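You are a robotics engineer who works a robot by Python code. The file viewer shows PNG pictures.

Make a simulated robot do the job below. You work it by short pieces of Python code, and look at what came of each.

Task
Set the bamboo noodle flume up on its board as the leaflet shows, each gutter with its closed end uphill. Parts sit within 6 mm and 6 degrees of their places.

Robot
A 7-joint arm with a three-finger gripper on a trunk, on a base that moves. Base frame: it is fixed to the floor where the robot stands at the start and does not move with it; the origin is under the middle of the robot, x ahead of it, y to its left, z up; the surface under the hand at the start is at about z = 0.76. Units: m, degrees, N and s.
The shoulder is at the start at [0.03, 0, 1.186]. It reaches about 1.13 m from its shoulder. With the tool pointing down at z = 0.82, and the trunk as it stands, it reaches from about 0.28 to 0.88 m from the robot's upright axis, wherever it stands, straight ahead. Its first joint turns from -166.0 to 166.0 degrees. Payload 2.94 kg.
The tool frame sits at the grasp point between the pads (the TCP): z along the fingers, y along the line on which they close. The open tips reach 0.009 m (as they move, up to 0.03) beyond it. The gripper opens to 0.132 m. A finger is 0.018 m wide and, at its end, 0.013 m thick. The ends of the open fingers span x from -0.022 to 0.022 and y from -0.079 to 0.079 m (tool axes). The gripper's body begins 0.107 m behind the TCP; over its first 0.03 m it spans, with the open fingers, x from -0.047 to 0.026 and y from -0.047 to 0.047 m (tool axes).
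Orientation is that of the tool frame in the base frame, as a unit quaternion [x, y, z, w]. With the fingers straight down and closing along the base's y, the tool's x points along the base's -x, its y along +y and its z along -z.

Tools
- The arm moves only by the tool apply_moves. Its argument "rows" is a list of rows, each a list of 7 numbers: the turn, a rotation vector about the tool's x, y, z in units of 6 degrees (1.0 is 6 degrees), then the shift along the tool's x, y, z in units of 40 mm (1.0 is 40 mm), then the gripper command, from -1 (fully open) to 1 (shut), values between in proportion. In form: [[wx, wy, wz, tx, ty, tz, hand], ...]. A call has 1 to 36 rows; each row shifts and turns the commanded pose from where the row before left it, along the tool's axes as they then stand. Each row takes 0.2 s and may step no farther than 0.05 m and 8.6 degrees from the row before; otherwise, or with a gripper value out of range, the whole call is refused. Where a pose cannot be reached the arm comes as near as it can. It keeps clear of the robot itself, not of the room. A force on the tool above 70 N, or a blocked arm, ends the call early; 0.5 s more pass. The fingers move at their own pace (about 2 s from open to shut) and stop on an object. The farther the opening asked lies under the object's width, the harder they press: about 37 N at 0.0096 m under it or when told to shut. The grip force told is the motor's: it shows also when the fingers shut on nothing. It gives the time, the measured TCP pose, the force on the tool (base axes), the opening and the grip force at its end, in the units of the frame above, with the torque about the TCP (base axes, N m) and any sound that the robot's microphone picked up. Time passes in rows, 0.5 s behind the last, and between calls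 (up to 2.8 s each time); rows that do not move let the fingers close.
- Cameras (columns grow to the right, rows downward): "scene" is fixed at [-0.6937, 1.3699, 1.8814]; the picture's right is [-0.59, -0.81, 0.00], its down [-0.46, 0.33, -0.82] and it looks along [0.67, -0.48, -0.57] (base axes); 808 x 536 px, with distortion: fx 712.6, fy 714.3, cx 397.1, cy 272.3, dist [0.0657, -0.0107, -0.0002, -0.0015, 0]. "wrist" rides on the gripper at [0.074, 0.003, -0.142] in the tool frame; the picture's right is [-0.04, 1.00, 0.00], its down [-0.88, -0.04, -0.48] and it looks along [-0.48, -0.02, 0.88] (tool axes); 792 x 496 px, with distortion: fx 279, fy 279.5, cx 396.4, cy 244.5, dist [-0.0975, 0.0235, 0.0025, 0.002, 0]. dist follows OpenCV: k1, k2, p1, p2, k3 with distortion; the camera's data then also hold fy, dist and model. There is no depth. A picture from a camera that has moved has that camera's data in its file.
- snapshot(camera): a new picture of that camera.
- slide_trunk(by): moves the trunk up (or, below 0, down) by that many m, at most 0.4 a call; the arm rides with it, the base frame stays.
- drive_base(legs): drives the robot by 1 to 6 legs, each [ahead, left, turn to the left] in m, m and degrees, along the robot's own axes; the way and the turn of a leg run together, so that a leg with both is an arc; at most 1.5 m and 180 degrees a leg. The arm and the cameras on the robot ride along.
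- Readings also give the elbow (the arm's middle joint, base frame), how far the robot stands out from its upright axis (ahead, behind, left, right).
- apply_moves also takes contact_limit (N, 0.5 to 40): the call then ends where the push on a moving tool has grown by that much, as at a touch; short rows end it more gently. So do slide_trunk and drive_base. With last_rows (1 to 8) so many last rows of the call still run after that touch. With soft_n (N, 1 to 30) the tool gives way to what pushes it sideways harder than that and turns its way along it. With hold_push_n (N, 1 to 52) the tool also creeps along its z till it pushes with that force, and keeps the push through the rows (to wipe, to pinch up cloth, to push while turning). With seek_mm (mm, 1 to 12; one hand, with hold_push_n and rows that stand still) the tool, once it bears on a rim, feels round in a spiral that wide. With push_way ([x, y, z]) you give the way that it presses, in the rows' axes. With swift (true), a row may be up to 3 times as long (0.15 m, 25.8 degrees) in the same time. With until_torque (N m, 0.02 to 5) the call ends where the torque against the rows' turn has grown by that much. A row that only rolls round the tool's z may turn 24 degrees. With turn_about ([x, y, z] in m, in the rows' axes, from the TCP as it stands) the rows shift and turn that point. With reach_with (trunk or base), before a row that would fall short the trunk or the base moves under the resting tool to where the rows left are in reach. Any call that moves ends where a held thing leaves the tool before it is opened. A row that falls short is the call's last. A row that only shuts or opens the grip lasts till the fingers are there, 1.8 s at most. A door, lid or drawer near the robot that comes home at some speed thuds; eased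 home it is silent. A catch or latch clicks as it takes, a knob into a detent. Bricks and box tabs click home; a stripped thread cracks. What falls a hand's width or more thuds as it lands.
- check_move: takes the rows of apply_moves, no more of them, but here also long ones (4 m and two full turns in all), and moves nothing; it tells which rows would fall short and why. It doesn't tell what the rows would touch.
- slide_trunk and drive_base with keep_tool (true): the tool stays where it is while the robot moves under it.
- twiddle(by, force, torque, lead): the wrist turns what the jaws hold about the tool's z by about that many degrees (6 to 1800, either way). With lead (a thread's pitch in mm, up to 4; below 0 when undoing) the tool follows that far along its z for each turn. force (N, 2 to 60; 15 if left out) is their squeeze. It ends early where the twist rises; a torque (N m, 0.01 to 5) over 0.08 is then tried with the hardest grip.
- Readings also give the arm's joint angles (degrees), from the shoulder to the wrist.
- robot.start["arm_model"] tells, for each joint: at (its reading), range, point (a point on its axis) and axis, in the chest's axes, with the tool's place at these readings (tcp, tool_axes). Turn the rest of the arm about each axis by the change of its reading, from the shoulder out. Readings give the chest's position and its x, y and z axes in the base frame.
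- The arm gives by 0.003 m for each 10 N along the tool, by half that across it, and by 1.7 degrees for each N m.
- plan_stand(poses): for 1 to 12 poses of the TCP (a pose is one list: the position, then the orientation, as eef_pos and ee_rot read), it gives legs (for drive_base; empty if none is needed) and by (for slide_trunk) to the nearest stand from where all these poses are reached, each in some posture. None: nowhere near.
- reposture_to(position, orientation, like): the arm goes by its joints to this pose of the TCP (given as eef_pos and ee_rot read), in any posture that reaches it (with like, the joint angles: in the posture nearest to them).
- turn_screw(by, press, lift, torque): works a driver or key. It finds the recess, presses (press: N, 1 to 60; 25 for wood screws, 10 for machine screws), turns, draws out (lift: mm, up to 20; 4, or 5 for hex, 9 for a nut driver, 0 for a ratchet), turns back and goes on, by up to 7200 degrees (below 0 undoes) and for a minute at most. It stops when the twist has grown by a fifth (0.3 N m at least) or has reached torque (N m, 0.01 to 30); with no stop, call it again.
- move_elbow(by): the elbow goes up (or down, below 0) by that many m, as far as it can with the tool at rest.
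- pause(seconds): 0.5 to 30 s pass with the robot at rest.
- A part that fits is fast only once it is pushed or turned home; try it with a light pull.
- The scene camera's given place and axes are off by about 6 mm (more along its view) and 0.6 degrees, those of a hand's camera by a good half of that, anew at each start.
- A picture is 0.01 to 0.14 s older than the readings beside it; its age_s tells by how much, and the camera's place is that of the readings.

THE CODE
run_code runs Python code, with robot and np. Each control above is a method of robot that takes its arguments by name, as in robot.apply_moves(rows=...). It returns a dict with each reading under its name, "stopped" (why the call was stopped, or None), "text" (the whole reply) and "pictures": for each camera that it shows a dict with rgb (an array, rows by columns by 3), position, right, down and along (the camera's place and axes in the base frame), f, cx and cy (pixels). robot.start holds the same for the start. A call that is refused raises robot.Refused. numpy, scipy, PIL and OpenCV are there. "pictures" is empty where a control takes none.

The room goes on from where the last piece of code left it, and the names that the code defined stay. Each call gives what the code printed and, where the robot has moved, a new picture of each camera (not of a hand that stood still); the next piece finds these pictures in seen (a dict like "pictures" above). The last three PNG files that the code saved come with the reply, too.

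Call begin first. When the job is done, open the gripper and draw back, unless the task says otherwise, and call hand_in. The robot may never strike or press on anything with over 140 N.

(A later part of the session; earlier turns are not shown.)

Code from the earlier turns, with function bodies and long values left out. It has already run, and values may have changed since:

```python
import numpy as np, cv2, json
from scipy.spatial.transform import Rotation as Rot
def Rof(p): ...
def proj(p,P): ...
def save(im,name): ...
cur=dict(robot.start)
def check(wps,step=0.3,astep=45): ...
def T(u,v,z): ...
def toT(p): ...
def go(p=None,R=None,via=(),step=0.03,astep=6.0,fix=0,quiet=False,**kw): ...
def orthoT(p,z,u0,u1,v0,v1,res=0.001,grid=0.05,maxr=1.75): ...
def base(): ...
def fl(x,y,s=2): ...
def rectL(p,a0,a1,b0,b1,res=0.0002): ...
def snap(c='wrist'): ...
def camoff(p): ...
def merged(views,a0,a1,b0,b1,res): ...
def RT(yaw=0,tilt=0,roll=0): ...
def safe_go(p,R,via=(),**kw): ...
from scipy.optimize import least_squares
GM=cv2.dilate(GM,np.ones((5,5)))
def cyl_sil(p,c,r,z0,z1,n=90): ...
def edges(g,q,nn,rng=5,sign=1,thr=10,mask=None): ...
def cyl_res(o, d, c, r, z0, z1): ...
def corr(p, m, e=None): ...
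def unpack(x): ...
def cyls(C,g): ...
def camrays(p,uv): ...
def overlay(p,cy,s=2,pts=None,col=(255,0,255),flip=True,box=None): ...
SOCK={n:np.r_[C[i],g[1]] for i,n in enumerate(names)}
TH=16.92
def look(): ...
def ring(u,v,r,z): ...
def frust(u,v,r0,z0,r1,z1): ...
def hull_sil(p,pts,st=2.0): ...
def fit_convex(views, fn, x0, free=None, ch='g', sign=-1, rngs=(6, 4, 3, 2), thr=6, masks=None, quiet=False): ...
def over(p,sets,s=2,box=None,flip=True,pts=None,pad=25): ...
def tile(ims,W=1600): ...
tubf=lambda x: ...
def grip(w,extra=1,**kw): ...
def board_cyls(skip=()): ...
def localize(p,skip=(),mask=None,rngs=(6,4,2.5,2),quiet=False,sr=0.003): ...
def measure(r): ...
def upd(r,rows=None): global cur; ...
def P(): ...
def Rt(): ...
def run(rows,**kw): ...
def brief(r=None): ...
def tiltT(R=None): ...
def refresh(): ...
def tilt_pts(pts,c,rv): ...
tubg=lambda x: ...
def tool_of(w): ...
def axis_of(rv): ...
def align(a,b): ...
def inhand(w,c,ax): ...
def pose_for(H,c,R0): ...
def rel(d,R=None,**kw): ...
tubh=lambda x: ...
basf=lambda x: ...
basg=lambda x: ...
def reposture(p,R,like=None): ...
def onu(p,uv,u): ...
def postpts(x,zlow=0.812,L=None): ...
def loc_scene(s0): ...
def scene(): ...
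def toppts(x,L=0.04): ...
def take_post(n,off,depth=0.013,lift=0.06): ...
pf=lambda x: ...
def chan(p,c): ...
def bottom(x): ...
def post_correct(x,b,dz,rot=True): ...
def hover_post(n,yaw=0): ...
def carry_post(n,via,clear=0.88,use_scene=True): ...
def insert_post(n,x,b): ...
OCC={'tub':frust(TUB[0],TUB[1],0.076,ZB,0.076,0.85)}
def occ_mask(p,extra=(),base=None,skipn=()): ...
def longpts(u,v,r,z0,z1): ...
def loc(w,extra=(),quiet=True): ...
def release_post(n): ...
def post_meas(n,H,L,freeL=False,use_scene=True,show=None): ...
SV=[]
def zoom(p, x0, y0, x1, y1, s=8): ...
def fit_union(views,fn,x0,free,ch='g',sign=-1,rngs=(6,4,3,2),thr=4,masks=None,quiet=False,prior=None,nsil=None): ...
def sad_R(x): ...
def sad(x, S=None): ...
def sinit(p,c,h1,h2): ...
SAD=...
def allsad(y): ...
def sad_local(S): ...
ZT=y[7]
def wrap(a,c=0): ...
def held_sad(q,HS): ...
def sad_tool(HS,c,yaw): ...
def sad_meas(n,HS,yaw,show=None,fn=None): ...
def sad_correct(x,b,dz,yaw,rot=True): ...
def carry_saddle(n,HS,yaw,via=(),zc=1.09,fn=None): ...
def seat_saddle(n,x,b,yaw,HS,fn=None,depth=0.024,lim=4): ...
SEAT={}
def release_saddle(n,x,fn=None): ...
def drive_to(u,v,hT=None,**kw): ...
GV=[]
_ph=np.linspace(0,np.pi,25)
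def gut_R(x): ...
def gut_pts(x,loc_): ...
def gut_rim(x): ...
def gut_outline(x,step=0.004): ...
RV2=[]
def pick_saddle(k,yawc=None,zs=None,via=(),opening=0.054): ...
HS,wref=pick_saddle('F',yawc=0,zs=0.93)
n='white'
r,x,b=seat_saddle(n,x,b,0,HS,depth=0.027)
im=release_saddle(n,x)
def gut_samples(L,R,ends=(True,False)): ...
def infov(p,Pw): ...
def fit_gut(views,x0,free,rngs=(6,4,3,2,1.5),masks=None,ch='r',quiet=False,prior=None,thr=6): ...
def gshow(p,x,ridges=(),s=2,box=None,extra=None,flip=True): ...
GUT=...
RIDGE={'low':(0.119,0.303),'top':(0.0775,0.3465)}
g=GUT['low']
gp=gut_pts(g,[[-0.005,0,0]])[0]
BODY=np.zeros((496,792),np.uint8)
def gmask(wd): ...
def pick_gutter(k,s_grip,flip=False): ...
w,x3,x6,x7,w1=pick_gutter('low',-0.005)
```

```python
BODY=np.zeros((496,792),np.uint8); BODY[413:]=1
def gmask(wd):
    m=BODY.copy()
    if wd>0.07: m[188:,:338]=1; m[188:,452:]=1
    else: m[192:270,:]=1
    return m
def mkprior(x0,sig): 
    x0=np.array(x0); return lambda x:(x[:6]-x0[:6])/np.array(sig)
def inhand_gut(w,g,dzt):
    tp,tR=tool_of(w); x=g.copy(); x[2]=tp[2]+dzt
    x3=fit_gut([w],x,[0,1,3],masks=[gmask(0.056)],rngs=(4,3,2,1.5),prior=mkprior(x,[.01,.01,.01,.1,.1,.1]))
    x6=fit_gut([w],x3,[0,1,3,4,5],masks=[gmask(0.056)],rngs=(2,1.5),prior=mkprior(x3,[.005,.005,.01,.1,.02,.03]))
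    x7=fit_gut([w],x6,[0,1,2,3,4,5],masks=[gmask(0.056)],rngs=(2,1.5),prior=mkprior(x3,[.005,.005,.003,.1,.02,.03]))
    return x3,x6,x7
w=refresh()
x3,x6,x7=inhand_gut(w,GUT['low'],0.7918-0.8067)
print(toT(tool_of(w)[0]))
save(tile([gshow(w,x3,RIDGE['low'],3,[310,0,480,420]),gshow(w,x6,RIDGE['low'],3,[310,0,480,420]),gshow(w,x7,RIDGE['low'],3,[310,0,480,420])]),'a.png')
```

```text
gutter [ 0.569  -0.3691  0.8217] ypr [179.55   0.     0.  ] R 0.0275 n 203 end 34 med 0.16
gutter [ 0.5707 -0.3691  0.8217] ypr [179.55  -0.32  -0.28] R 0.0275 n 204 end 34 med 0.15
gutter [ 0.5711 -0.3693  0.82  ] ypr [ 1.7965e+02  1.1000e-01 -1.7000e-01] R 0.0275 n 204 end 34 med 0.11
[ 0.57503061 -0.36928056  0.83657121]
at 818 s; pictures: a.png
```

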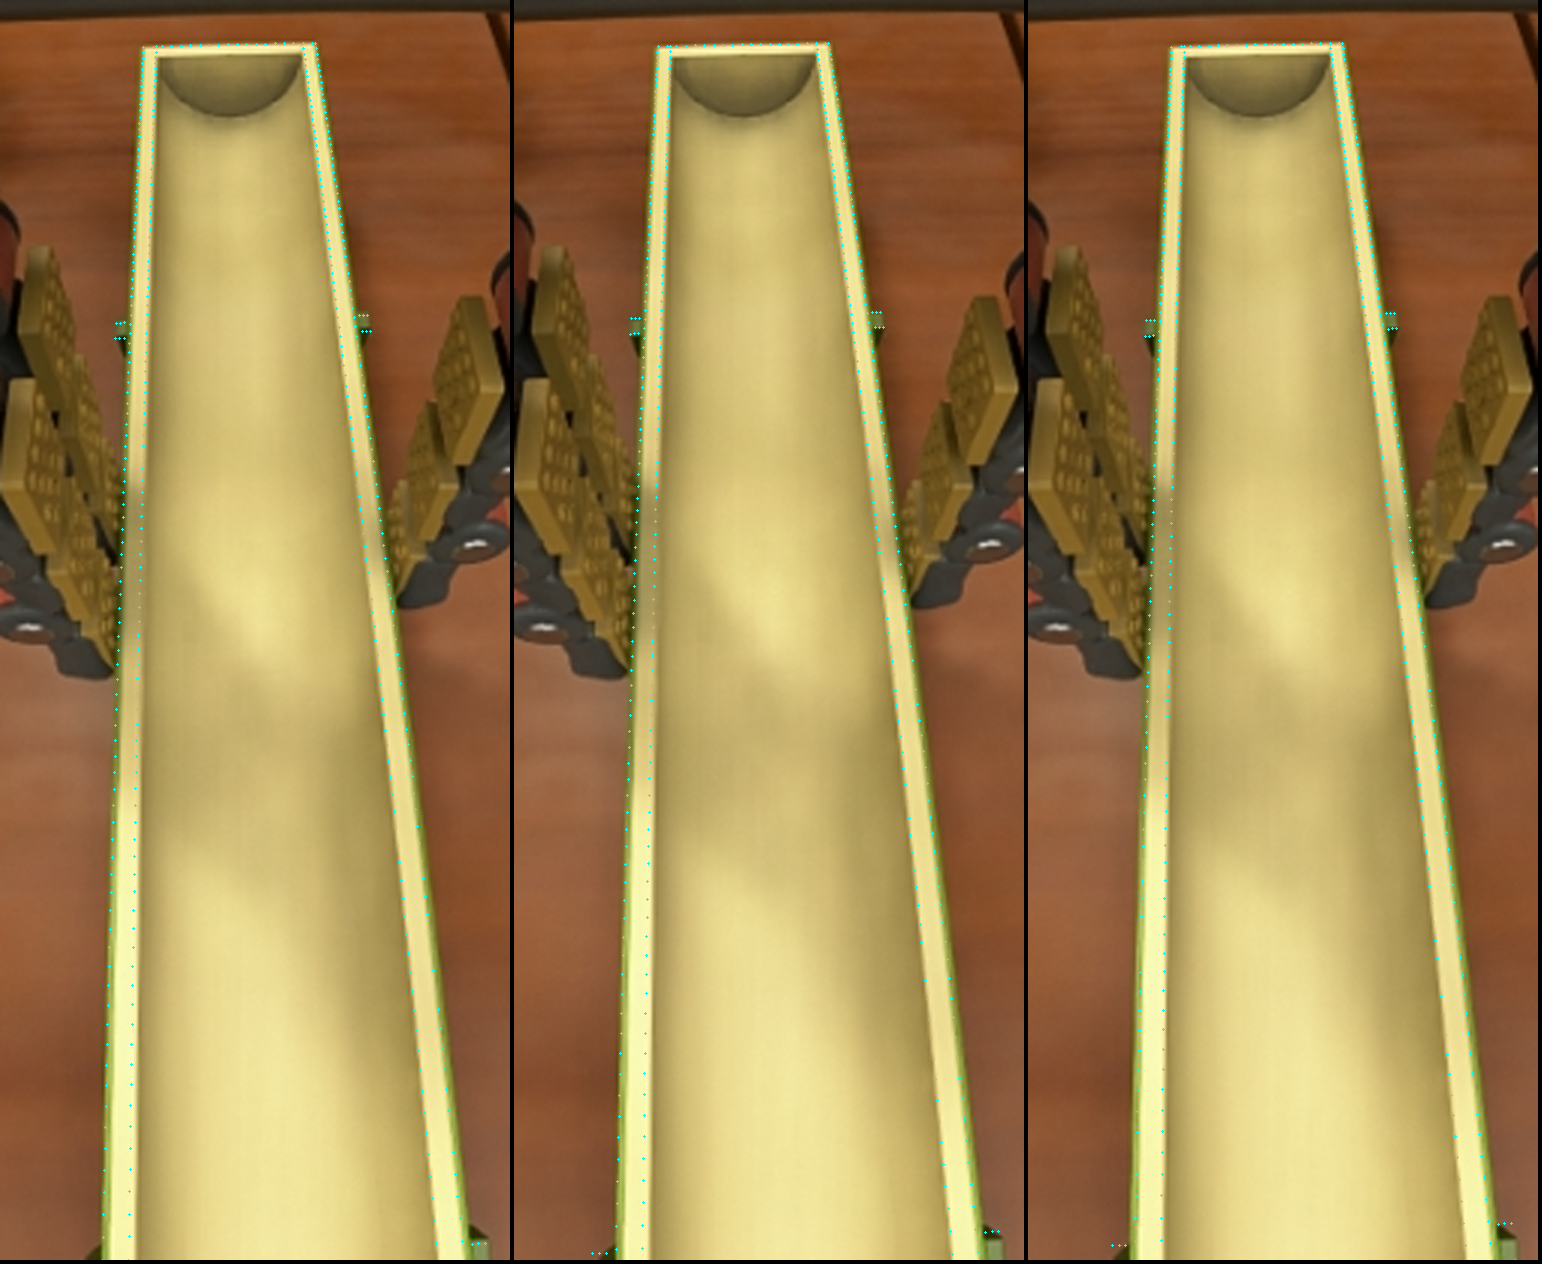

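```python
def gut_inhand(w,x):
    tp,tR=tool_of(w); return (tR.inv().apply(T(*x[:3])-tp),tR.inv()*gut_R(x),x[6],x[7])
def held_gut(q,HG):
    tp,tR=tool_of(q); R=Rot.from_euler('z',-TH,degrees=True)*tR*HG[1]
    return np.r_[toT(tp+tR.apply(HG[0])),R.as_euler('ZYX'),HG[2],HG[3]]
PAIR={'low':('red','white'),'mid':('blue','yellow'),'top':('black','orange')}
def gut_target(k,shift=-0.0012,slope=None):
    a,b_=[np.r_[toT(SOCK[n])[:2],SEAT[n][2]+0.0282] for n in PAIR[k]]
    d=b_-a; yaw=np.arctan2(d[1],d[0]); pit=0.5*(np.arctan2(-d[2],np.hypot(*d[:2]))+np.radians(6)) if slope is None else np.radians(slope)
    L=GUT[k][6]; x=np.r_[0,0,0,yaw,pit,0,L,0.0275]
    x[:3]=(a+b_)/2+toT(gut_R(x).apply([-(-L/2+np.mean(RIDGE[k]))+shift,0,0.028]))
    return x
def gut_tool(HG,x,dz=0):
    R=gut_R(x)*HG[1].inv(); return T(*x[:3])+[0,0,dz]-R.apply(HG[0]),R
def gut_meas(k,HG,tg,show=None):
    w=refresh(); x=held_gut(w,HG)
    hull=gut_pts(x,[[a,0.031*np.cos(p),-0.031*np.sin(p)] for a in np.linspace(-x[6]/2,x[6]/2,30) for p in _ph[::3]])
    q=loc(w,[hull],quiet=False); x=held_gut(q,HG)
    d=Rot.from_euler('z',-tg[3]).apply(x[:3]-tg[:3])
    print('along(down+), across, up mm',np.round(d*1000,1),'ypr err',np.round((np.degrees(x[3:6]-tg[3:6])+180)%360-180,2))
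    if show:
        ex=[p for n in PAIR[k] for p in sad(SEAT[n])[2:]]
        save(gshow(q,x,RIDGE[k],3,[200,0,600,420],extra=ex),show)
    return x,q
def gut_correct(x,tg,dz,rot=True,gain=1.0):
    c=T(*x[:3]); dR=gut_R(tg)*gut_R(x).inv() if rot else Rot.identity()
    d=T(*tg[:3])+[0,0,dz]-c; d[:2]*=gain
    return go(c+dR.apply(P()-c)+d,dR*Rt(),step=0.005,quiet=True)
k='low'
HG=gut_inhand(w,(x3+x6)/2); print(HG[0],HG[1].as_euler('ZYX',degrees=True))
tg=gut_target(k); print(np.round(tg[:3],4),np.degrees(tg[3:6]))
p1,R1=gut_tool(HG,tg,0.05)
safe_go(p1,R1,via=[(np.r_[P()[:2],1.20],RT(0)),(T(0.62,-0.12,1.21),RT(0)),(T(0.62,0.05,1.21),RT(90)),(np.r_[p1[:2],1.18],R1)],step=0.02,astep=4,quiet=True)
x,q=gut_meas(k,HG,tg); gut_correct(x,tg,0.04)
x,q=gut_meas(k,HG,tg,'a.png')
```

```text
[0.0051398  0.00013905 0.014913  ] [ 2.03004485e-01  1.82038765e-02 -1.79996187e+02]
[0.6727 0.2646 0.9075] [-90.01355094   5.72272472   0.        ]
loc: cam shift T mm [-0.2  0.3 -0.3] rot T deg [-0.  0.  0.] tcp-eef [ 0.3  1.1 -0.1] n 84 med 0.07
along(down+), across, up mm [-2.3  0.5 48.4] ypr err [-0.03  0.13  0.01]
loc: cam shift T mm [-0.8  1.1  1.3] rot T deg [0.04 0.02 0.03] tcp-eef [-0.2  1.9  0.1] n 82 med 0.08
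along(down+), across, up mm [-0.7 -1.6 41.1] ypr err [-0.05 -0.18  0.1 ]
at 837 s; pictures: scene, wrist, a.png
```

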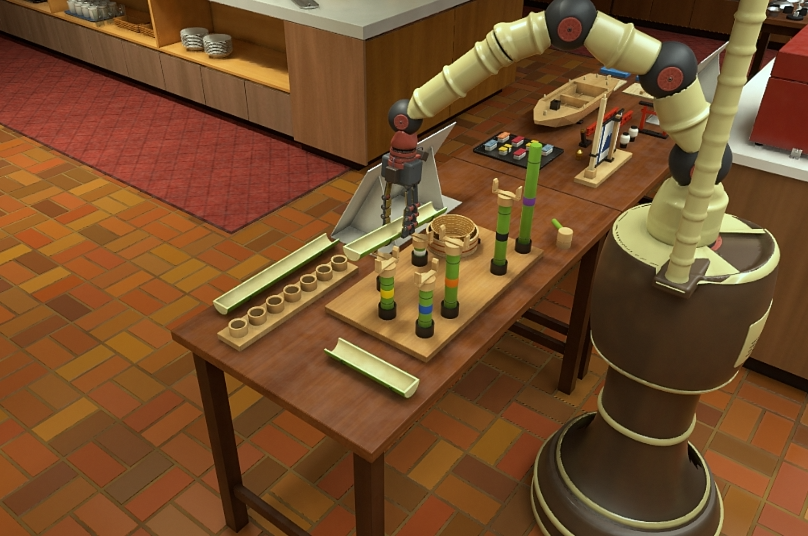

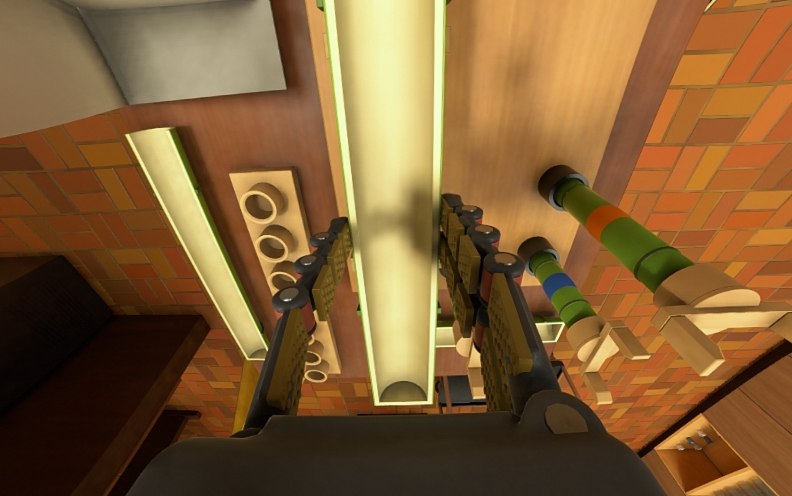

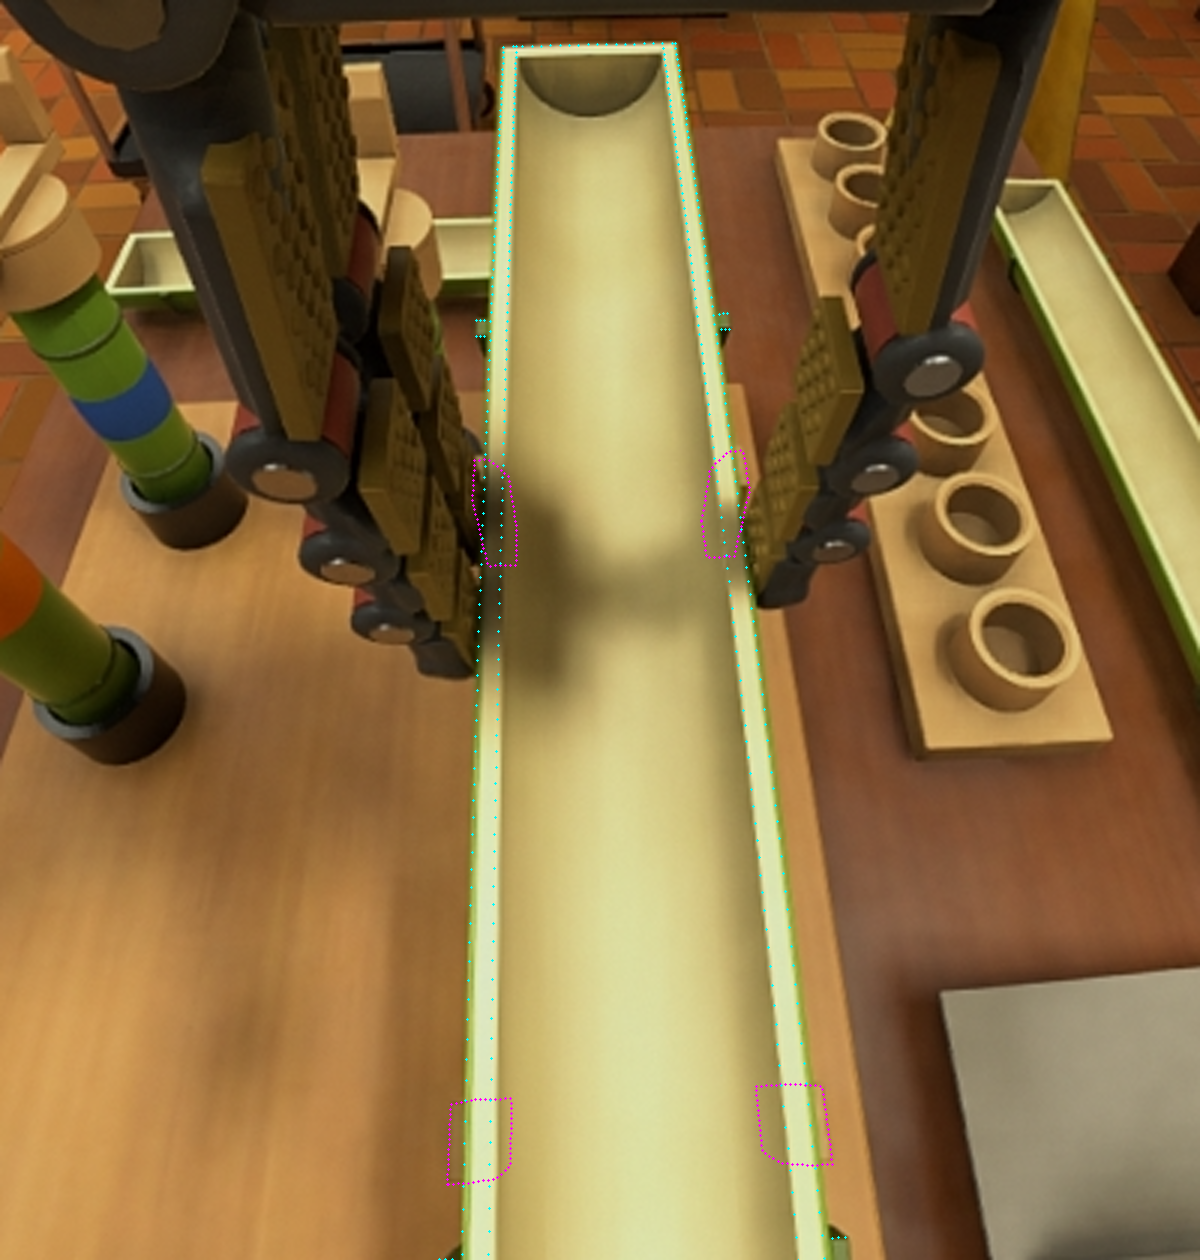

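```python
def gut_down(x,tg,dz,gain=0.8,lim=2.5):
    c=T(*x[:3]); d=T(*tg[:3])+[0,0,dz]-c; d[:2]*=gain
    return go(P()+d,Rt(),step=0.003,quiet=True,contact_limit=lim)
r=gut_down(x,tg,0.018); assert not r['stopped']
x,q=gut_meas(k,HG,tg)
r=gut_down(x,tg,0.008); brief()
x,q=gut_meas(k,HG,tg,'a.png')
```

```text
loc: cam shift T mm [-0.2  0.4  0.8] rot T deg [ 0.01  0.01 -0.  ] tcp-eef [0.7 1.7 0.3] n 92 med 0.06
along(down+), across, up mm [-0.   0.3 18.2] ypr err [-0.02 -0.35  0.15]
T [0.6727 0.267  0.9306] F [ 0.4 -0.7 -1.7] tq [-0.   -0.04  0.  ] w 0.0567 gf 22.2 J [-26.4, 31.5, 28.7, 72.4, 6.9, 44.7, -69.0]
loc: cam shift T mm [-0.2 -0.8 -0. ] rot T deg [-0.02  0.    0.02] tcp-eef [ 0.2  1.4 -0.5] n 100 med 0.06
along(down+), across, up mm [ 1.4 -0.5  8.1] ypr err [-0.08 -0.26  0.21]
at 840 s; pictures: scene, wrist, a.png
```

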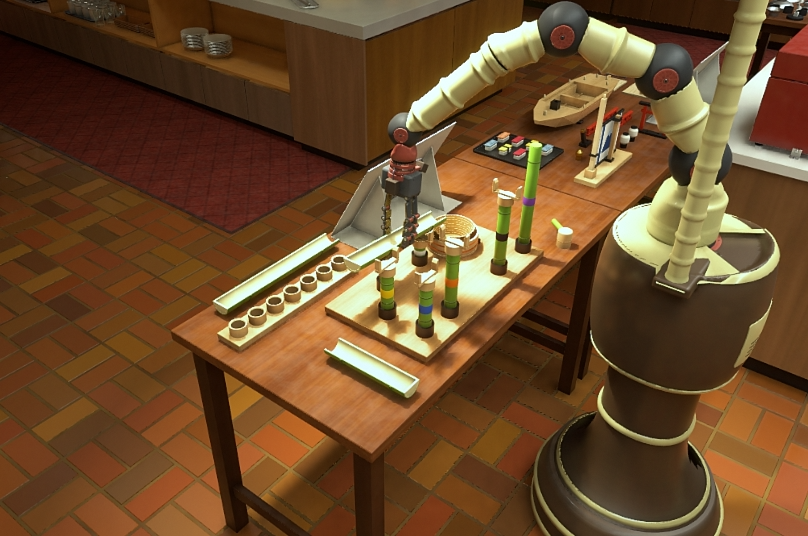

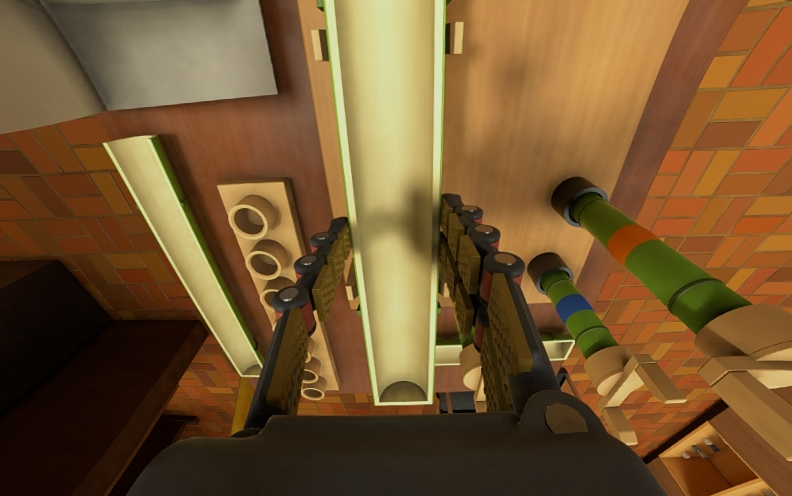

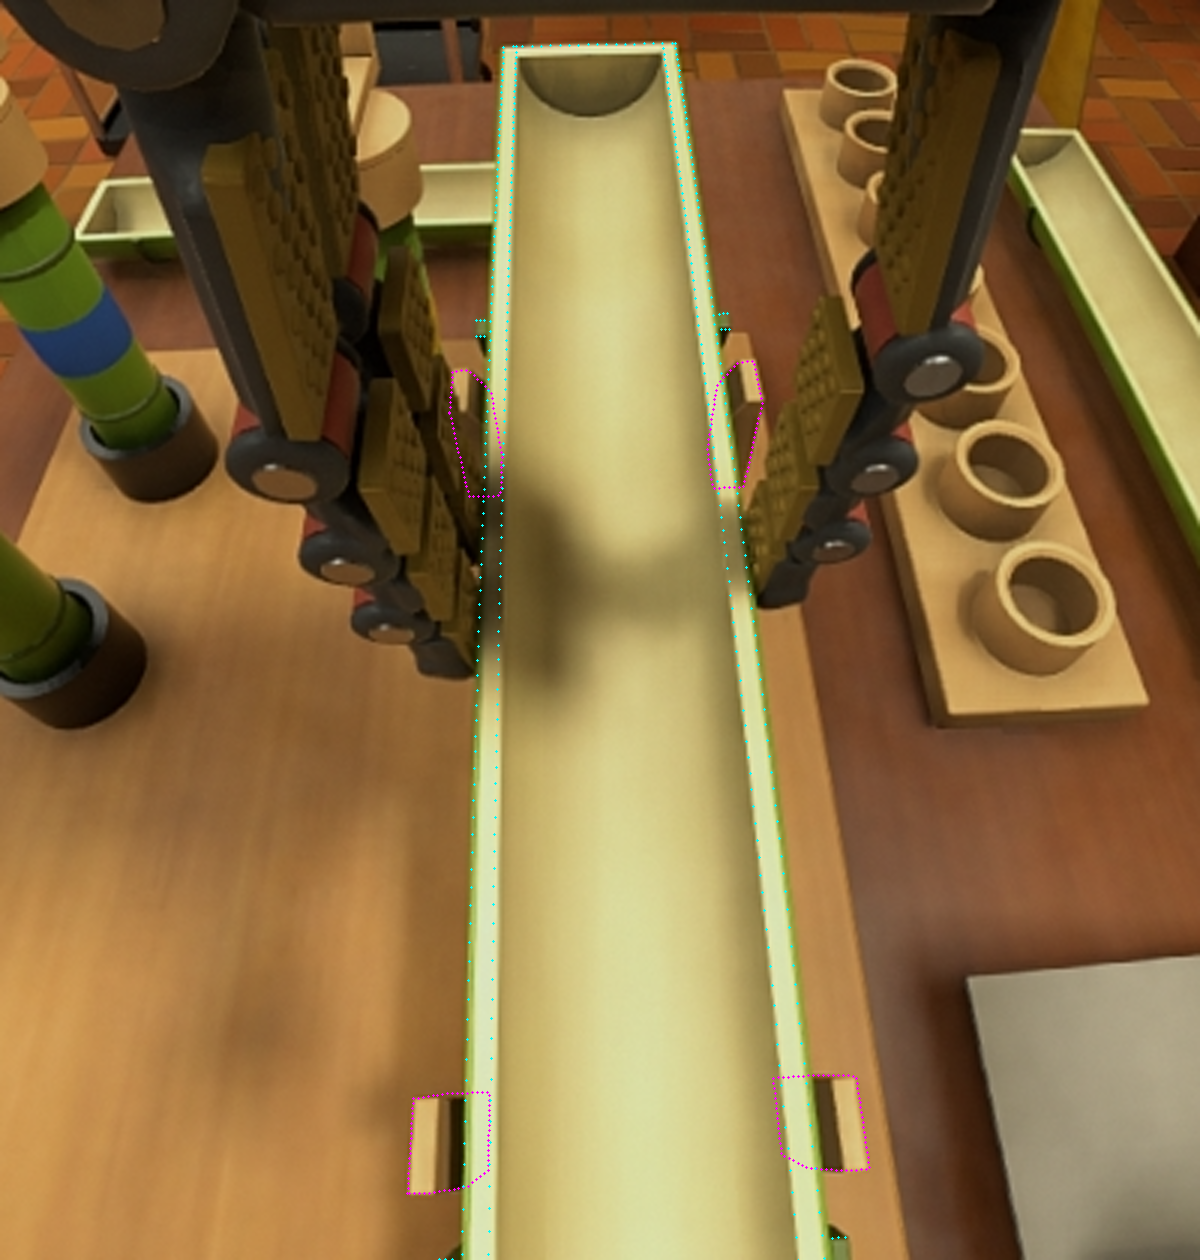

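```python
def set_gutter(k,x,tg,HG):
    c=T(*x[:3]); d=T(*tg[:3])-c; d[:2]*=0.7
    go(P()+np.r_[d[:2],-0.001],Rt(),step=0.003,quiet=True)
    r=go(P()+[0,0,d[2]-0.003],Rt(),step=0.001,contact_limit=2.5)
    x,q=gut_meas(k,HG,tg)
    return r,x
def free_gutter(k,x,tg,opening=0.076):
    grip(opening,3)
    rel([0,0,0.025],step=0.005,quiet=True)
    rel([0,0,0.045],step=0.012,quiet=True)
    OCC['g'+k]=gut_pts(x,[[a,0.031*np.cos(p),-0.031*np.sin(p)] for a in np.linspace(-x[6]/2,x[6]/2,30) for p in _ph[::3]])
    q=loc(refresh(),quiet=False)
    x2=fit_gut([q],x,[0,1,3,5],masks=[gmask(0.08)],rngs=(3,2,1.5),prior=mkprior(x,[.005,.005,.003,.1,.02,.05]))
    t0=gut_target(k,0)
    print('off nominal: along, across, up',np.round(Rot.from_euler('z',-t0[3]).apply(x2[:3]-t0[:3])*1000,1))
    save(gshow(q,x2,RIDGE[k],3,[200,0,600,420]),'b.png')
    return x2
r,x=set_gutter(k,x,tg,HG)
assert abs(x[2]-tg[2])<0.003
LAID={}
LAID[k]=free_gutter(k,x,tg)
```

```text
STOPPED stopped in row 11: the force on the tool changed by as much as was asked; the commanded pose now lies on the row's line, as far along as the tool got
T [0.673  0.2671 0.9233] F [ 0.5 -1.5  0. ] tq [0.07 0.04 0.03] w 0.0567 gf 22.2 J [-26.4, 32.2, 28.9, 72.0, 7.1, 44.1, -69.2]
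   err mm 4.9 deg 0.12
loc: cam shift T mm [-1.2 -0.5 -0.6] rot T deg [-0.02  0.01  0.03] tcp-eef [0.1 1.3 0.3] n 103 med 0.05
along(down+), across, up mm [0.1 0.  0.6] ypr err [-0.03 -0.22  0.18]
loc: cam shift T mm [-3.   0.1  0. ] rot T deg [-0.01  0.02  0.01] tcp-eef [-1.   0.5  0.3] n 46 med 0.06
gutter [0.6727 0.2664 0.9081] ypr [-9.002e+01  5.500e+00 -4.000e-02] R 0.0275 n 249 end 34 med 0.21
off nominal: along, across, up [-3.   0.   0.7]
at 848 s; pictures: scene, wrist, b.png
```

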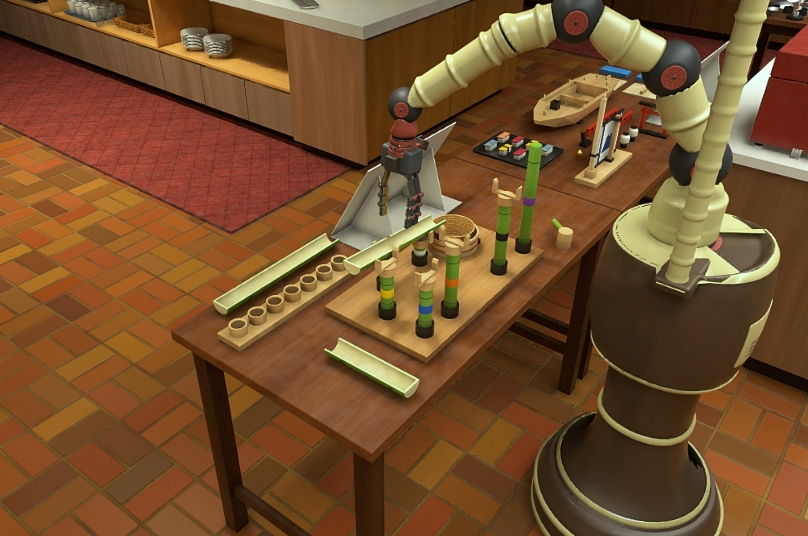

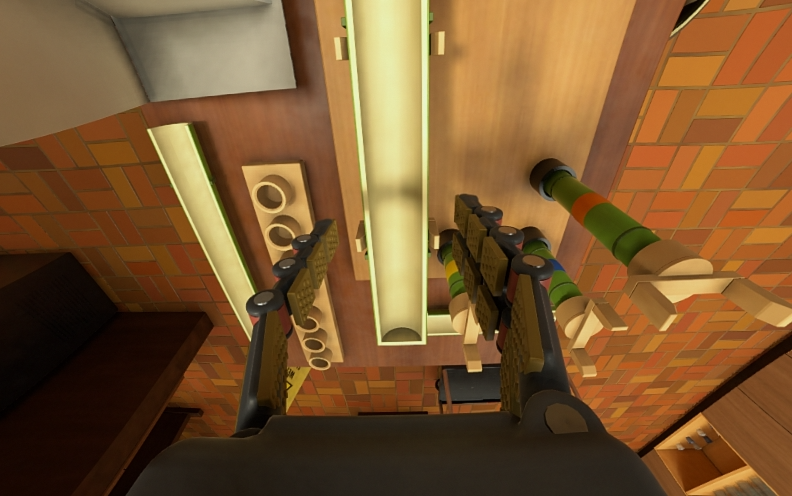

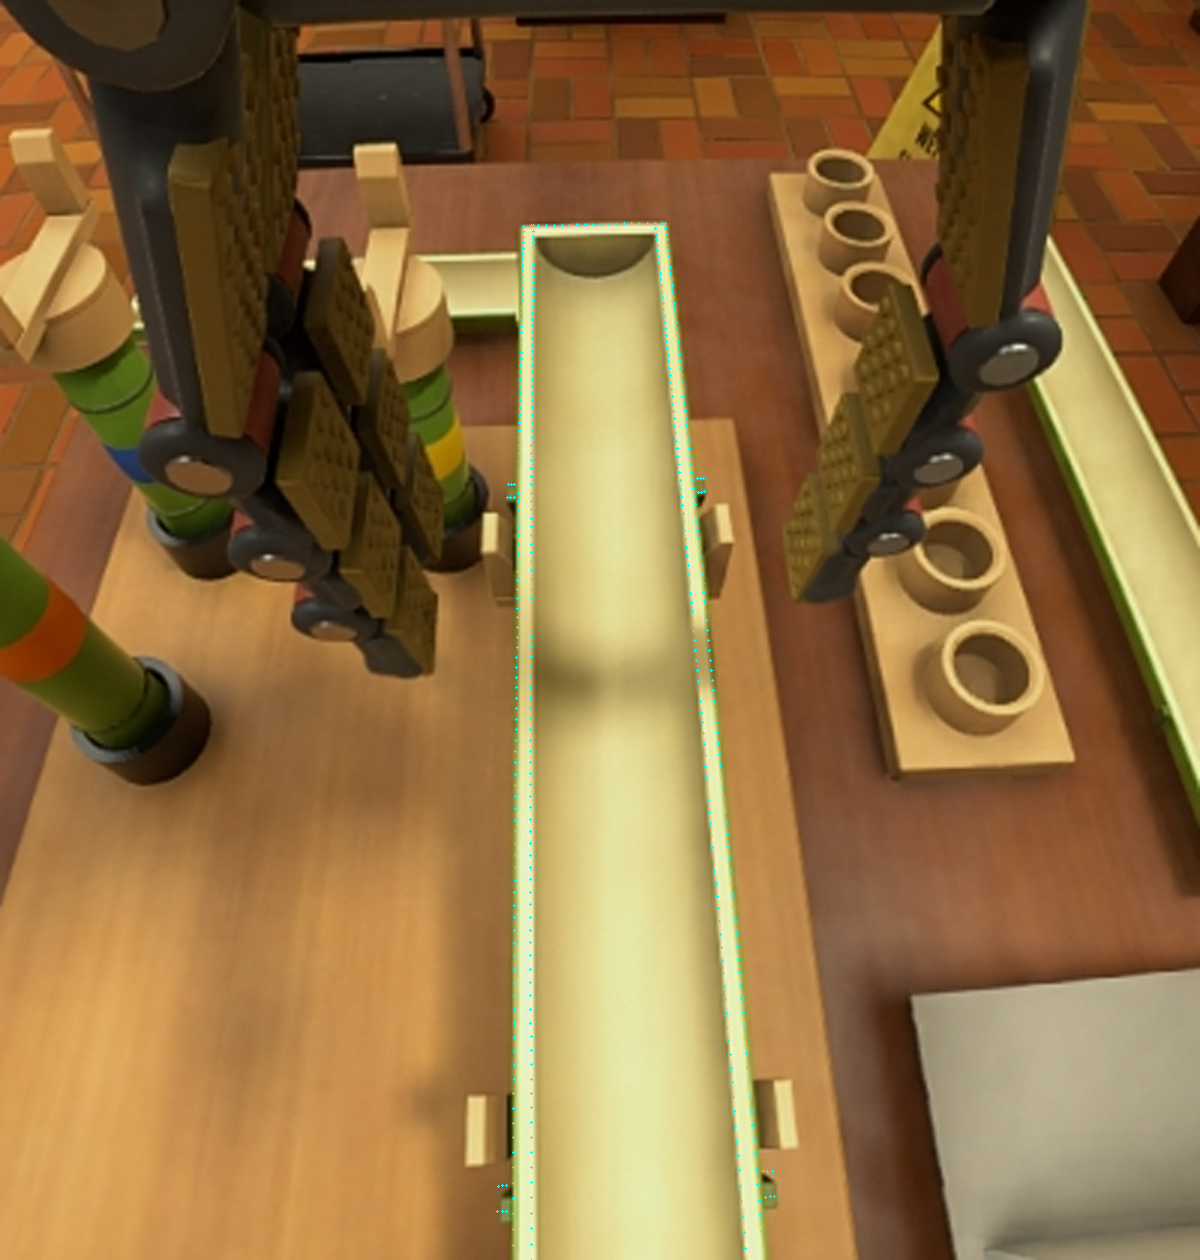

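```python
import inspect
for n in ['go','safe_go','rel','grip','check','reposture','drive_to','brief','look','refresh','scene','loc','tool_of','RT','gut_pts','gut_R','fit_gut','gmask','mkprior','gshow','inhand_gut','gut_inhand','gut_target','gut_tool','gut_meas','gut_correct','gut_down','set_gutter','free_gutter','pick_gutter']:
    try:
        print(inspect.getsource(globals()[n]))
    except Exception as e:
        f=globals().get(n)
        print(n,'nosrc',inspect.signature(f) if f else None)
print(GUT,RIDGE,PAIR,LAID)
print(brief(cur) if callable(brief) else '')
```

```text
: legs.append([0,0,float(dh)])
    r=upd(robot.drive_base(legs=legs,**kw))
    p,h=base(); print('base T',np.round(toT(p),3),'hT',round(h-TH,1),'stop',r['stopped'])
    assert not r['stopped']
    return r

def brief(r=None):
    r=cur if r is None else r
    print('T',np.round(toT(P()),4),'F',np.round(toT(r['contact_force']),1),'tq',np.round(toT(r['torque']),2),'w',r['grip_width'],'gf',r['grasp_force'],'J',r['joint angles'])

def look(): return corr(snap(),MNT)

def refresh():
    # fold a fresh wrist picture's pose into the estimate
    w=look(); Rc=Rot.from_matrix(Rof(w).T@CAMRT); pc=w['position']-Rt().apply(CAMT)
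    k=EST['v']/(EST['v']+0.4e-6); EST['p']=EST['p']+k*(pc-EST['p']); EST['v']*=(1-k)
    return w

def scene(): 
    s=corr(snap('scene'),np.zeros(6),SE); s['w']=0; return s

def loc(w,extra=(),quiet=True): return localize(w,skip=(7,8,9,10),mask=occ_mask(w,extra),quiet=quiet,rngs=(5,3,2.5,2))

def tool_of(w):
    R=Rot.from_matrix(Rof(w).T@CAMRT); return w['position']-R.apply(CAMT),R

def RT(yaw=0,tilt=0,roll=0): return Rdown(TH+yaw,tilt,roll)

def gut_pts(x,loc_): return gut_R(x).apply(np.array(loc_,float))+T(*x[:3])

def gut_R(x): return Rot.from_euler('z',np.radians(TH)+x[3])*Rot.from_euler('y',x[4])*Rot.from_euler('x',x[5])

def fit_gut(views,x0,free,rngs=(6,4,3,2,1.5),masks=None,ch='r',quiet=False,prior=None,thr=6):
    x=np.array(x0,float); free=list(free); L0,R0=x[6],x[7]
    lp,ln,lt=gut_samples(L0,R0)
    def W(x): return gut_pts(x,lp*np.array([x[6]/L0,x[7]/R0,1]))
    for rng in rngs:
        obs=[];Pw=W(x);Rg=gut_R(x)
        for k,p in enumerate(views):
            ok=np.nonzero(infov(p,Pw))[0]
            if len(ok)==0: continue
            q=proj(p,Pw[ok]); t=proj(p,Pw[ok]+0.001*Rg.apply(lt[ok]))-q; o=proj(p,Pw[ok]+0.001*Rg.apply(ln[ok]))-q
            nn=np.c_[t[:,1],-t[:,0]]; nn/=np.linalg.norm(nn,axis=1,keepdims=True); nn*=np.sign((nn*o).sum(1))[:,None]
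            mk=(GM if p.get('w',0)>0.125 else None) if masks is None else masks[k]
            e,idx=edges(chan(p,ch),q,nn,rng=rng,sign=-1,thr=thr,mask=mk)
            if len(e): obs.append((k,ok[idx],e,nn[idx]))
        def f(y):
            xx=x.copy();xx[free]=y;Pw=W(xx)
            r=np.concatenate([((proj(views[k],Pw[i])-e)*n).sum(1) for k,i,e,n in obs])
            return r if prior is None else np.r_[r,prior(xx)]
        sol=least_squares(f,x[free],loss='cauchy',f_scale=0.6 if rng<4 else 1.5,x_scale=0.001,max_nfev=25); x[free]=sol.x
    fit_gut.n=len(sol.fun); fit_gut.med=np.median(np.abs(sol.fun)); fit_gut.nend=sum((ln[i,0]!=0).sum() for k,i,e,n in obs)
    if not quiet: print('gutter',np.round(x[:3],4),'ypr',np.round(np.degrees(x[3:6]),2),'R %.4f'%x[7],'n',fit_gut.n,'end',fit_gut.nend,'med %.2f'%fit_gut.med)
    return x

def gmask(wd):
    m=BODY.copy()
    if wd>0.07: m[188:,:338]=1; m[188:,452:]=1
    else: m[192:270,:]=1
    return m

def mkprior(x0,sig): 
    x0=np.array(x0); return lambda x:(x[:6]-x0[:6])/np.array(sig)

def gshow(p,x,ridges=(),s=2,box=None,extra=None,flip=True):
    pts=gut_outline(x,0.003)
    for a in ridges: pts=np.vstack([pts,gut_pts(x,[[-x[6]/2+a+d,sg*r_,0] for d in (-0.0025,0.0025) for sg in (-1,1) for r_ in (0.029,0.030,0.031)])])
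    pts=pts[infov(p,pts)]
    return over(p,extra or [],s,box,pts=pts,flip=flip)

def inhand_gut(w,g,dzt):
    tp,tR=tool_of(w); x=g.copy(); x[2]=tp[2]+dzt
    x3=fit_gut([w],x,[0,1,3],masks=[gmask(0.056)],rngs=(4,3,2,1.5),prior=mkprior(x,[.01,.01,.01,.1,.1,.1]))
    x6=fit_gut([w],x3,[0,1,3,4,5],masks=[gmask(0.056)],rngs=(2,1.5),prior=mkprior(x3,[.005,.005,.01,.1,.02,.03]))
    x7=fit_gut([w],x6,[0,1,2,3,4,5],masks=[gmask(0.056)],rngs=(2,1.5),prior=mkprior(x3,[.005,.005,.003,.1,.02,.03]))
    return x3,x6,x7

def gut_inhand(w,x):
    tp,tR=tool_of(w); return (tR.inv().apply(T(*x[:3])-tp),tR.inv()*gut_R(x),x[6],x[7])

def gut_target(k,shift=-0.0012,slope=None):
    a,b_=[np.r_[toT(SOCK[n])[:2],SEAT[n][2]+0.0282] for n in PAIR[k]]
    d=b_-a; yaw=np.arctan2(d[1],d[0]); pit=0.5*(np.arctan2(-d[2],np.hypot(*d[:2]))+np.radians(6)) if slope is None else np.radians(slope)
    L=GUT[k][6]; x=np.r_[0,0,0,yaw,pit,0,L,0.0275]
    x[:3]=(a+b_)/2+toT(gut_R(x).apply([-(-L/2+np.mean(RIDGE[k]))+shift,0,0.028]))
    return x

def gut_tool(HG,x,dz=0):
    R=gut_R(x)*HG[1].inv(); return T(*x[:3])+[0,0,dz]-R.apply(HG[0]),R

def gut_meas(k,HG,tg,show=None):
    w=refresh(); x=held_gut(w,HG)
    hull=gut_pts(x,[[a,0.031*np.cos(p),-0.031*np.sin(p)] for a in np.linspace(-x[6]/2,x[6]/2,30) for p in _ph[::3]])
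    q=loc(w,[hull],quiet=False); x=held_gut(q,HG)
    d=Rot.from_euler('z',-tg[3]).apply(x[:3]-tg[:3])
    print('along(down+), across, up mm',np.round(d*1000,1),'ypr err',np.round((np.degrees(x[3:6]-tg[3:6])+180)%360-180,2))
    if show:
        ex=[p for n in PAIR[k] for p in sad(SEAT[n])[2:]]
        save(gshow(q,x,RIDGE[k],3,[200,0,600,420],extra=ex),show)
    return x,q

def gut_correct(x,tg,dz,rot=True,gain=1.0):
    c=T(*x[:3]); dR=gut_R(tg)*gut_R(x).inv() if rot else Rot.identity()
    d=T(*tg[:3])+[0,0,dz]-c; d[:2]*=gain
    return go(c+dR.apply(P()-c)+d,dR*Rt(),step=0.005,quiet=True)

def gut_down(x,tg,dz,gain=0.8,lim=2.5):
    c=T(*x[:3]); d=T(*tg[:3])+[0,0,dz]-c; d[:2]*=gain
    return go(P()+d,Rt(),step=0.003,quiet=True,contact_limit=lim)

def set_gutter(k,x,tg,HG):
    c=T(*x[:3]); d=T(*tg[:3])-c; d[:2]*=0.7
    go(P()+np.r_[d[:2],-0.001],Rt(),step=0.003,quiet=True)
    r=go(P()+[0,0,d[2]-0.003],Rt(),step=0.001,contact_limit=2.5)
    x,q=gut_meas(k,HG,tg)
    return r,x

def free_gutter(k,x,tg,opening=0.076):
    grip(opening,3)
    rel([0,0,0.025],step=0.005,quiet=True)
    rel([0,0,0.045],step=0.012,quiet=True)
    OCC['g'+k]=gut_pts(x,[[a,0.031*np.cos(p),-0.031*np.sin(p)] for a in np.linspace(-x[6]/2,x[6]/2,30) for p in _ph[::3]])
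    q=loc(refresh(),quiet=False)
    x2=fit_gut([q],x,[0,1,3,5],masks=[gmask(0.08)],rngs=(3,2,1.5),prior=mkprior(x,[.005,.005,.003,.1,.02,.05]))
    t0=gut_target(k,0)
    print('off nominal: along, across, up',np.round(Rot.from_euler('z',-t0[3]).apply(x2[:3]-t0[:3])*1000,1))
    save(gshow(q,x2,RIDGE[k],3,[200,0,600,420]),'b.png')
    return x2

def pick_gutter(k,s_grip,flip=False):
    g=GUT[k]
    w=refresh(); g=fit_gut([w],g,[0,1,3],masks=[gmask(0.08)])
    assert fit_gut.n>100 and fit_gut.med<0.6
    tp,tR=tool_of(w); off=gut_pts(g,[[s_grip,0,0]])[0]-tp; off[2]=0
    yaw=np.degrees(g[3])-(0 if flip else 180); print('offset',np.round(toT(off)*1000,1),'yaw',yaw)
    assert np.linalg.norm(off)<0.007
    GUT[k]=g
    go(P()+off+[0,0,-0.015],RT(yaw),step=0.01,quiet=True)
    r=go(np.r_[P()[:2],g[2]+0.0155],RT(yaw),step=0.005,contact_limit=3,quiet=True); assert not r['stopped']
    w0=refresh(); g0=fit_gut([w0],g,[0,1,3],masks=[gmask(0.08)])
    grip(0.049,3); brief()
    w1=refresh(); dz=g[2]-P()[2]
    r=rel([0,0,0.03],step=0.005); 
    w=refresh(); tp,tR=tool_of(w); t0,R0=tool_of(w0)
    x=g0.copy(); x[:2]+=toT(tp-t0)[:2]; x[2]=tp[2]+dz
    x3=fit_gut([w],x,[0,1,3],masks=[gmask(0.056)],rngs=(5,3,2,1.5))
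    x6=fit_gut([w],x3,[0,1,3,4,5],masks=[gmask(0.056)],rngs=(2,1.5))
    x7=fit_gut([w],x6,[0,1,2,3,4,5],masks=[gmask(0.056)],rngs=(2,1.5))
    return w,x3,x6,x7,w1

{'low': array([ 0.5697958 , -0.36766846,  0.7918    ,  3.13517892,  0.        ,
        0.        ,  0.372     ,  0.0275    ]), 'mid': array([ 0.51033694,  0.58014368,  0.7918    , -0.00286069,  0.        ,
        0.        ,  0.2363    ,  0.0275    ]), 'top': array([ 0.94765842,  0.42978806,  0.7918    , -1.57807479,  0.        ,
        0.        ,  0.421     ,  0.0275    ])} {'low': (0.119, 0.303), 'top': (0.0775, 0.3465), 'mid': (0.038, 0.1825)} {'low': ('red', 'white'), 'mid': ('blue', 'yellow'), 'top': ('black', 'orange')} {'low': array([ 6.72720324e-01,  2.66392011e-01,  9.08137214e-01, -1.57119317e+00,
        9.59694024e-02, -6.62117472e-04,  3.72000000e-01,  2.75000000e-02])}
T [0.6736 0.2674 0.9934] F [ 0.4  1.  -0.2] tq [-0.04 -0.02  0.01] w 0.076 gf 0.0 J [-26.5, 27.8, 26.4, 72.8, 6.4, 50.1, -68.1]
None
at 848 s; pictures: none, as the robot has not moved
```

```python
print([ (j['range'] if isinstance(j,dict) else j) for j in robot.start['arm_model']['joints']] if 'joints' in robot.start['arm_model'] else robot.start['arm_model'])
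safe_go(T(0.62,0.24,1.22),RT(90),via=[(P()+[0,0,0.2],Rt())])
drive_to(0.04,0.42,0)
brief()
for y in (0,180,135):
    print(y,check([(T(0.505,0.58,1.2),RT(y/2+45)),(T(0.505,0.58,0.9),RT(y))]))
```

```text
{'at': [-14.75, -4.51, 26.11, 103.57, 0.01, 54.69, 14.74], 'range': [[-164.0, 164.0], [-84.0, 118.0], [-26.0, 95.0], [2.0, 147.0], [-164.0, 164.0], [-115.0, 115.0], [-172.0, 172.0]], 'point': [[0.0267, -0.0017, -0.1768], [0.0261, -0.002, 0.0012], [0.0083, -0.0069, 0.224], [0.1247, 0.0236, 0.417], [0.2524, 0.0572, 0.3754], [0.4748, 0.1159, 0.2145], [0.4752, 0.1161, 0.1445]], 'axis': [[0.0033, 0.0017, -1.0], [-0.2545, 0.9671, 0.0008], [-0.2545, 0.9671, 0.0008], [-0.2545, 0.9671, 0.0008], [0.7924, 0.209, -0.5731], [-0.2545, 0.9671, 0.0009], [0.0056, 0.0024, -1.0]], 'slides': [False, False, False, False, False, False, False], 'tcp': [0.4763, 0.1165, -0.0535], 'tool_axes': [[-1.0, 0.0, -0.0056], [0.0, 1.0, 0.0024], [0.0056, 0.0024, -1.0]]}
T [0.6195 0.24   1.2185] F [-0.2  0.6 -0.4] tq [ 0.   -0.02 -0.01] w 0.076 gf 0.1 J [-28.3, 14.3, 17.8, 74.6, 0.2, 72.8, -62.3]
   err mm 1.5 deg 0.26
base T [0.034 0.419 0.   ] hT -0.0 stop None
T [0.6181 0.7158 1.2206] F [ 1.2 -0.3  0.7] tq [0.04 0.03 0.  ] w 0.076 gf 0.2 J [-28.2, 14.2, 17.8, 74.7, 0.2, 72.9, -62.4]
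0 every row is in reach
180 every row is in reach
135 every row is in reach
at 853 s; pictures: scene, wrist
```

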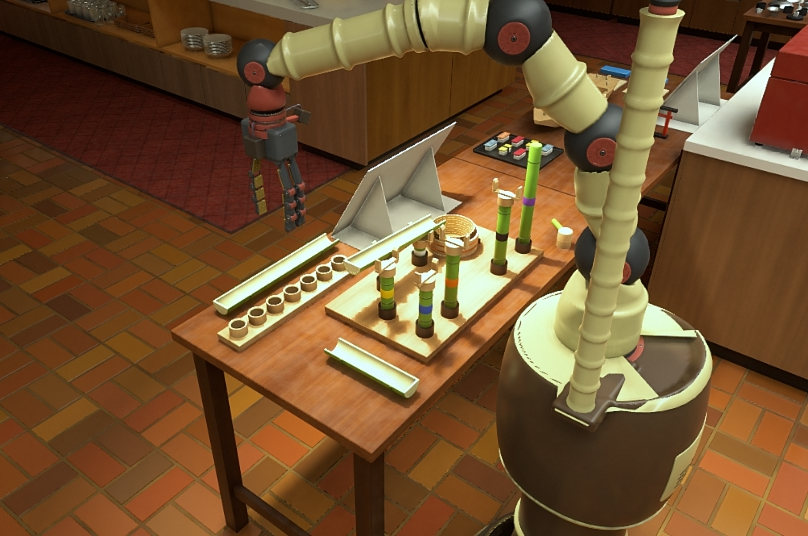

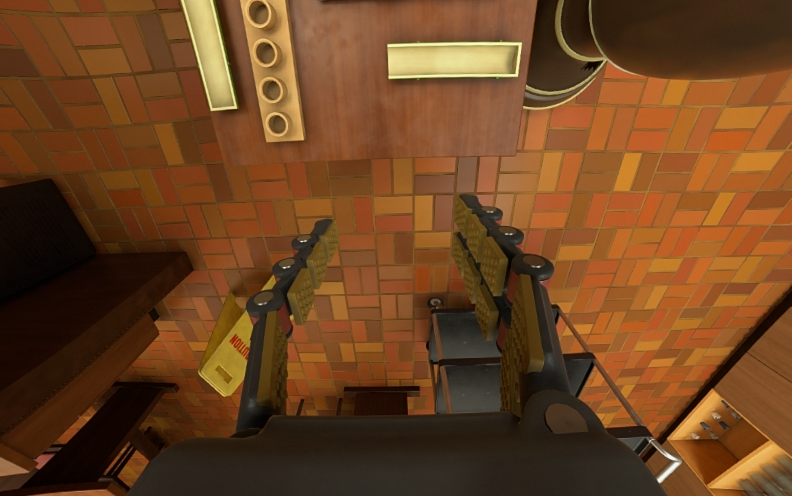

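```python
drive_to(0.04,0.22,0)
g=GUT['mid']; SG=-0.008
pg=gut_pts(g,[[SG,0,0]])[0]
print(check([(pg+[0,0,0.4],RT(135)),(pg+[0,0,0.3],RT(179.8)),(pg+[0,0,0.015],RT(179.8)),(pg+[0,0,0.3],RT(179.8)),(T(0.54,0.405,1.1),RT(180)),(T(0.54,0.405,0.97),RT(180,-6)),(T(0.54,0.405,0.97),RT(180,6))],0.1,20))
safe_go(pg+[0,0,0.09],RT(179.8),via=[(pg+[0,0,0.4],RT(135)),(pg+[0,0,0.3],RT(179.8))],fix=1)
grip(0.08,2)
w=refresh(); g=fit_gut([w],g,[0,1,3],masks=[gmask(0.08)])
save(gshow(w,g,RIDGE['mid'],3,[200,0,600,420]),'a.png')
```

```text
base T [0.046 0.225 0.   ] hT -0.3 stop None
every row is in reach
T [0.5025 0.5806 0.8816] F [-0.4 -0.2 -0.1] tq [0.02 0.   0.01] w 0.076 gf 0.1 J [-39.8, 20.8, 37.9, 88.2, 0.0, 32.8, -140.1]
   err mm 0.5 deg 0.02
gutter [0.5103 0.5808 0.7918] ypr [-0.25  0.    0.  ] R 0.0275 n 190 end 34 med 0.10
at 862 s; pictures: scene, wrist, a.png
```

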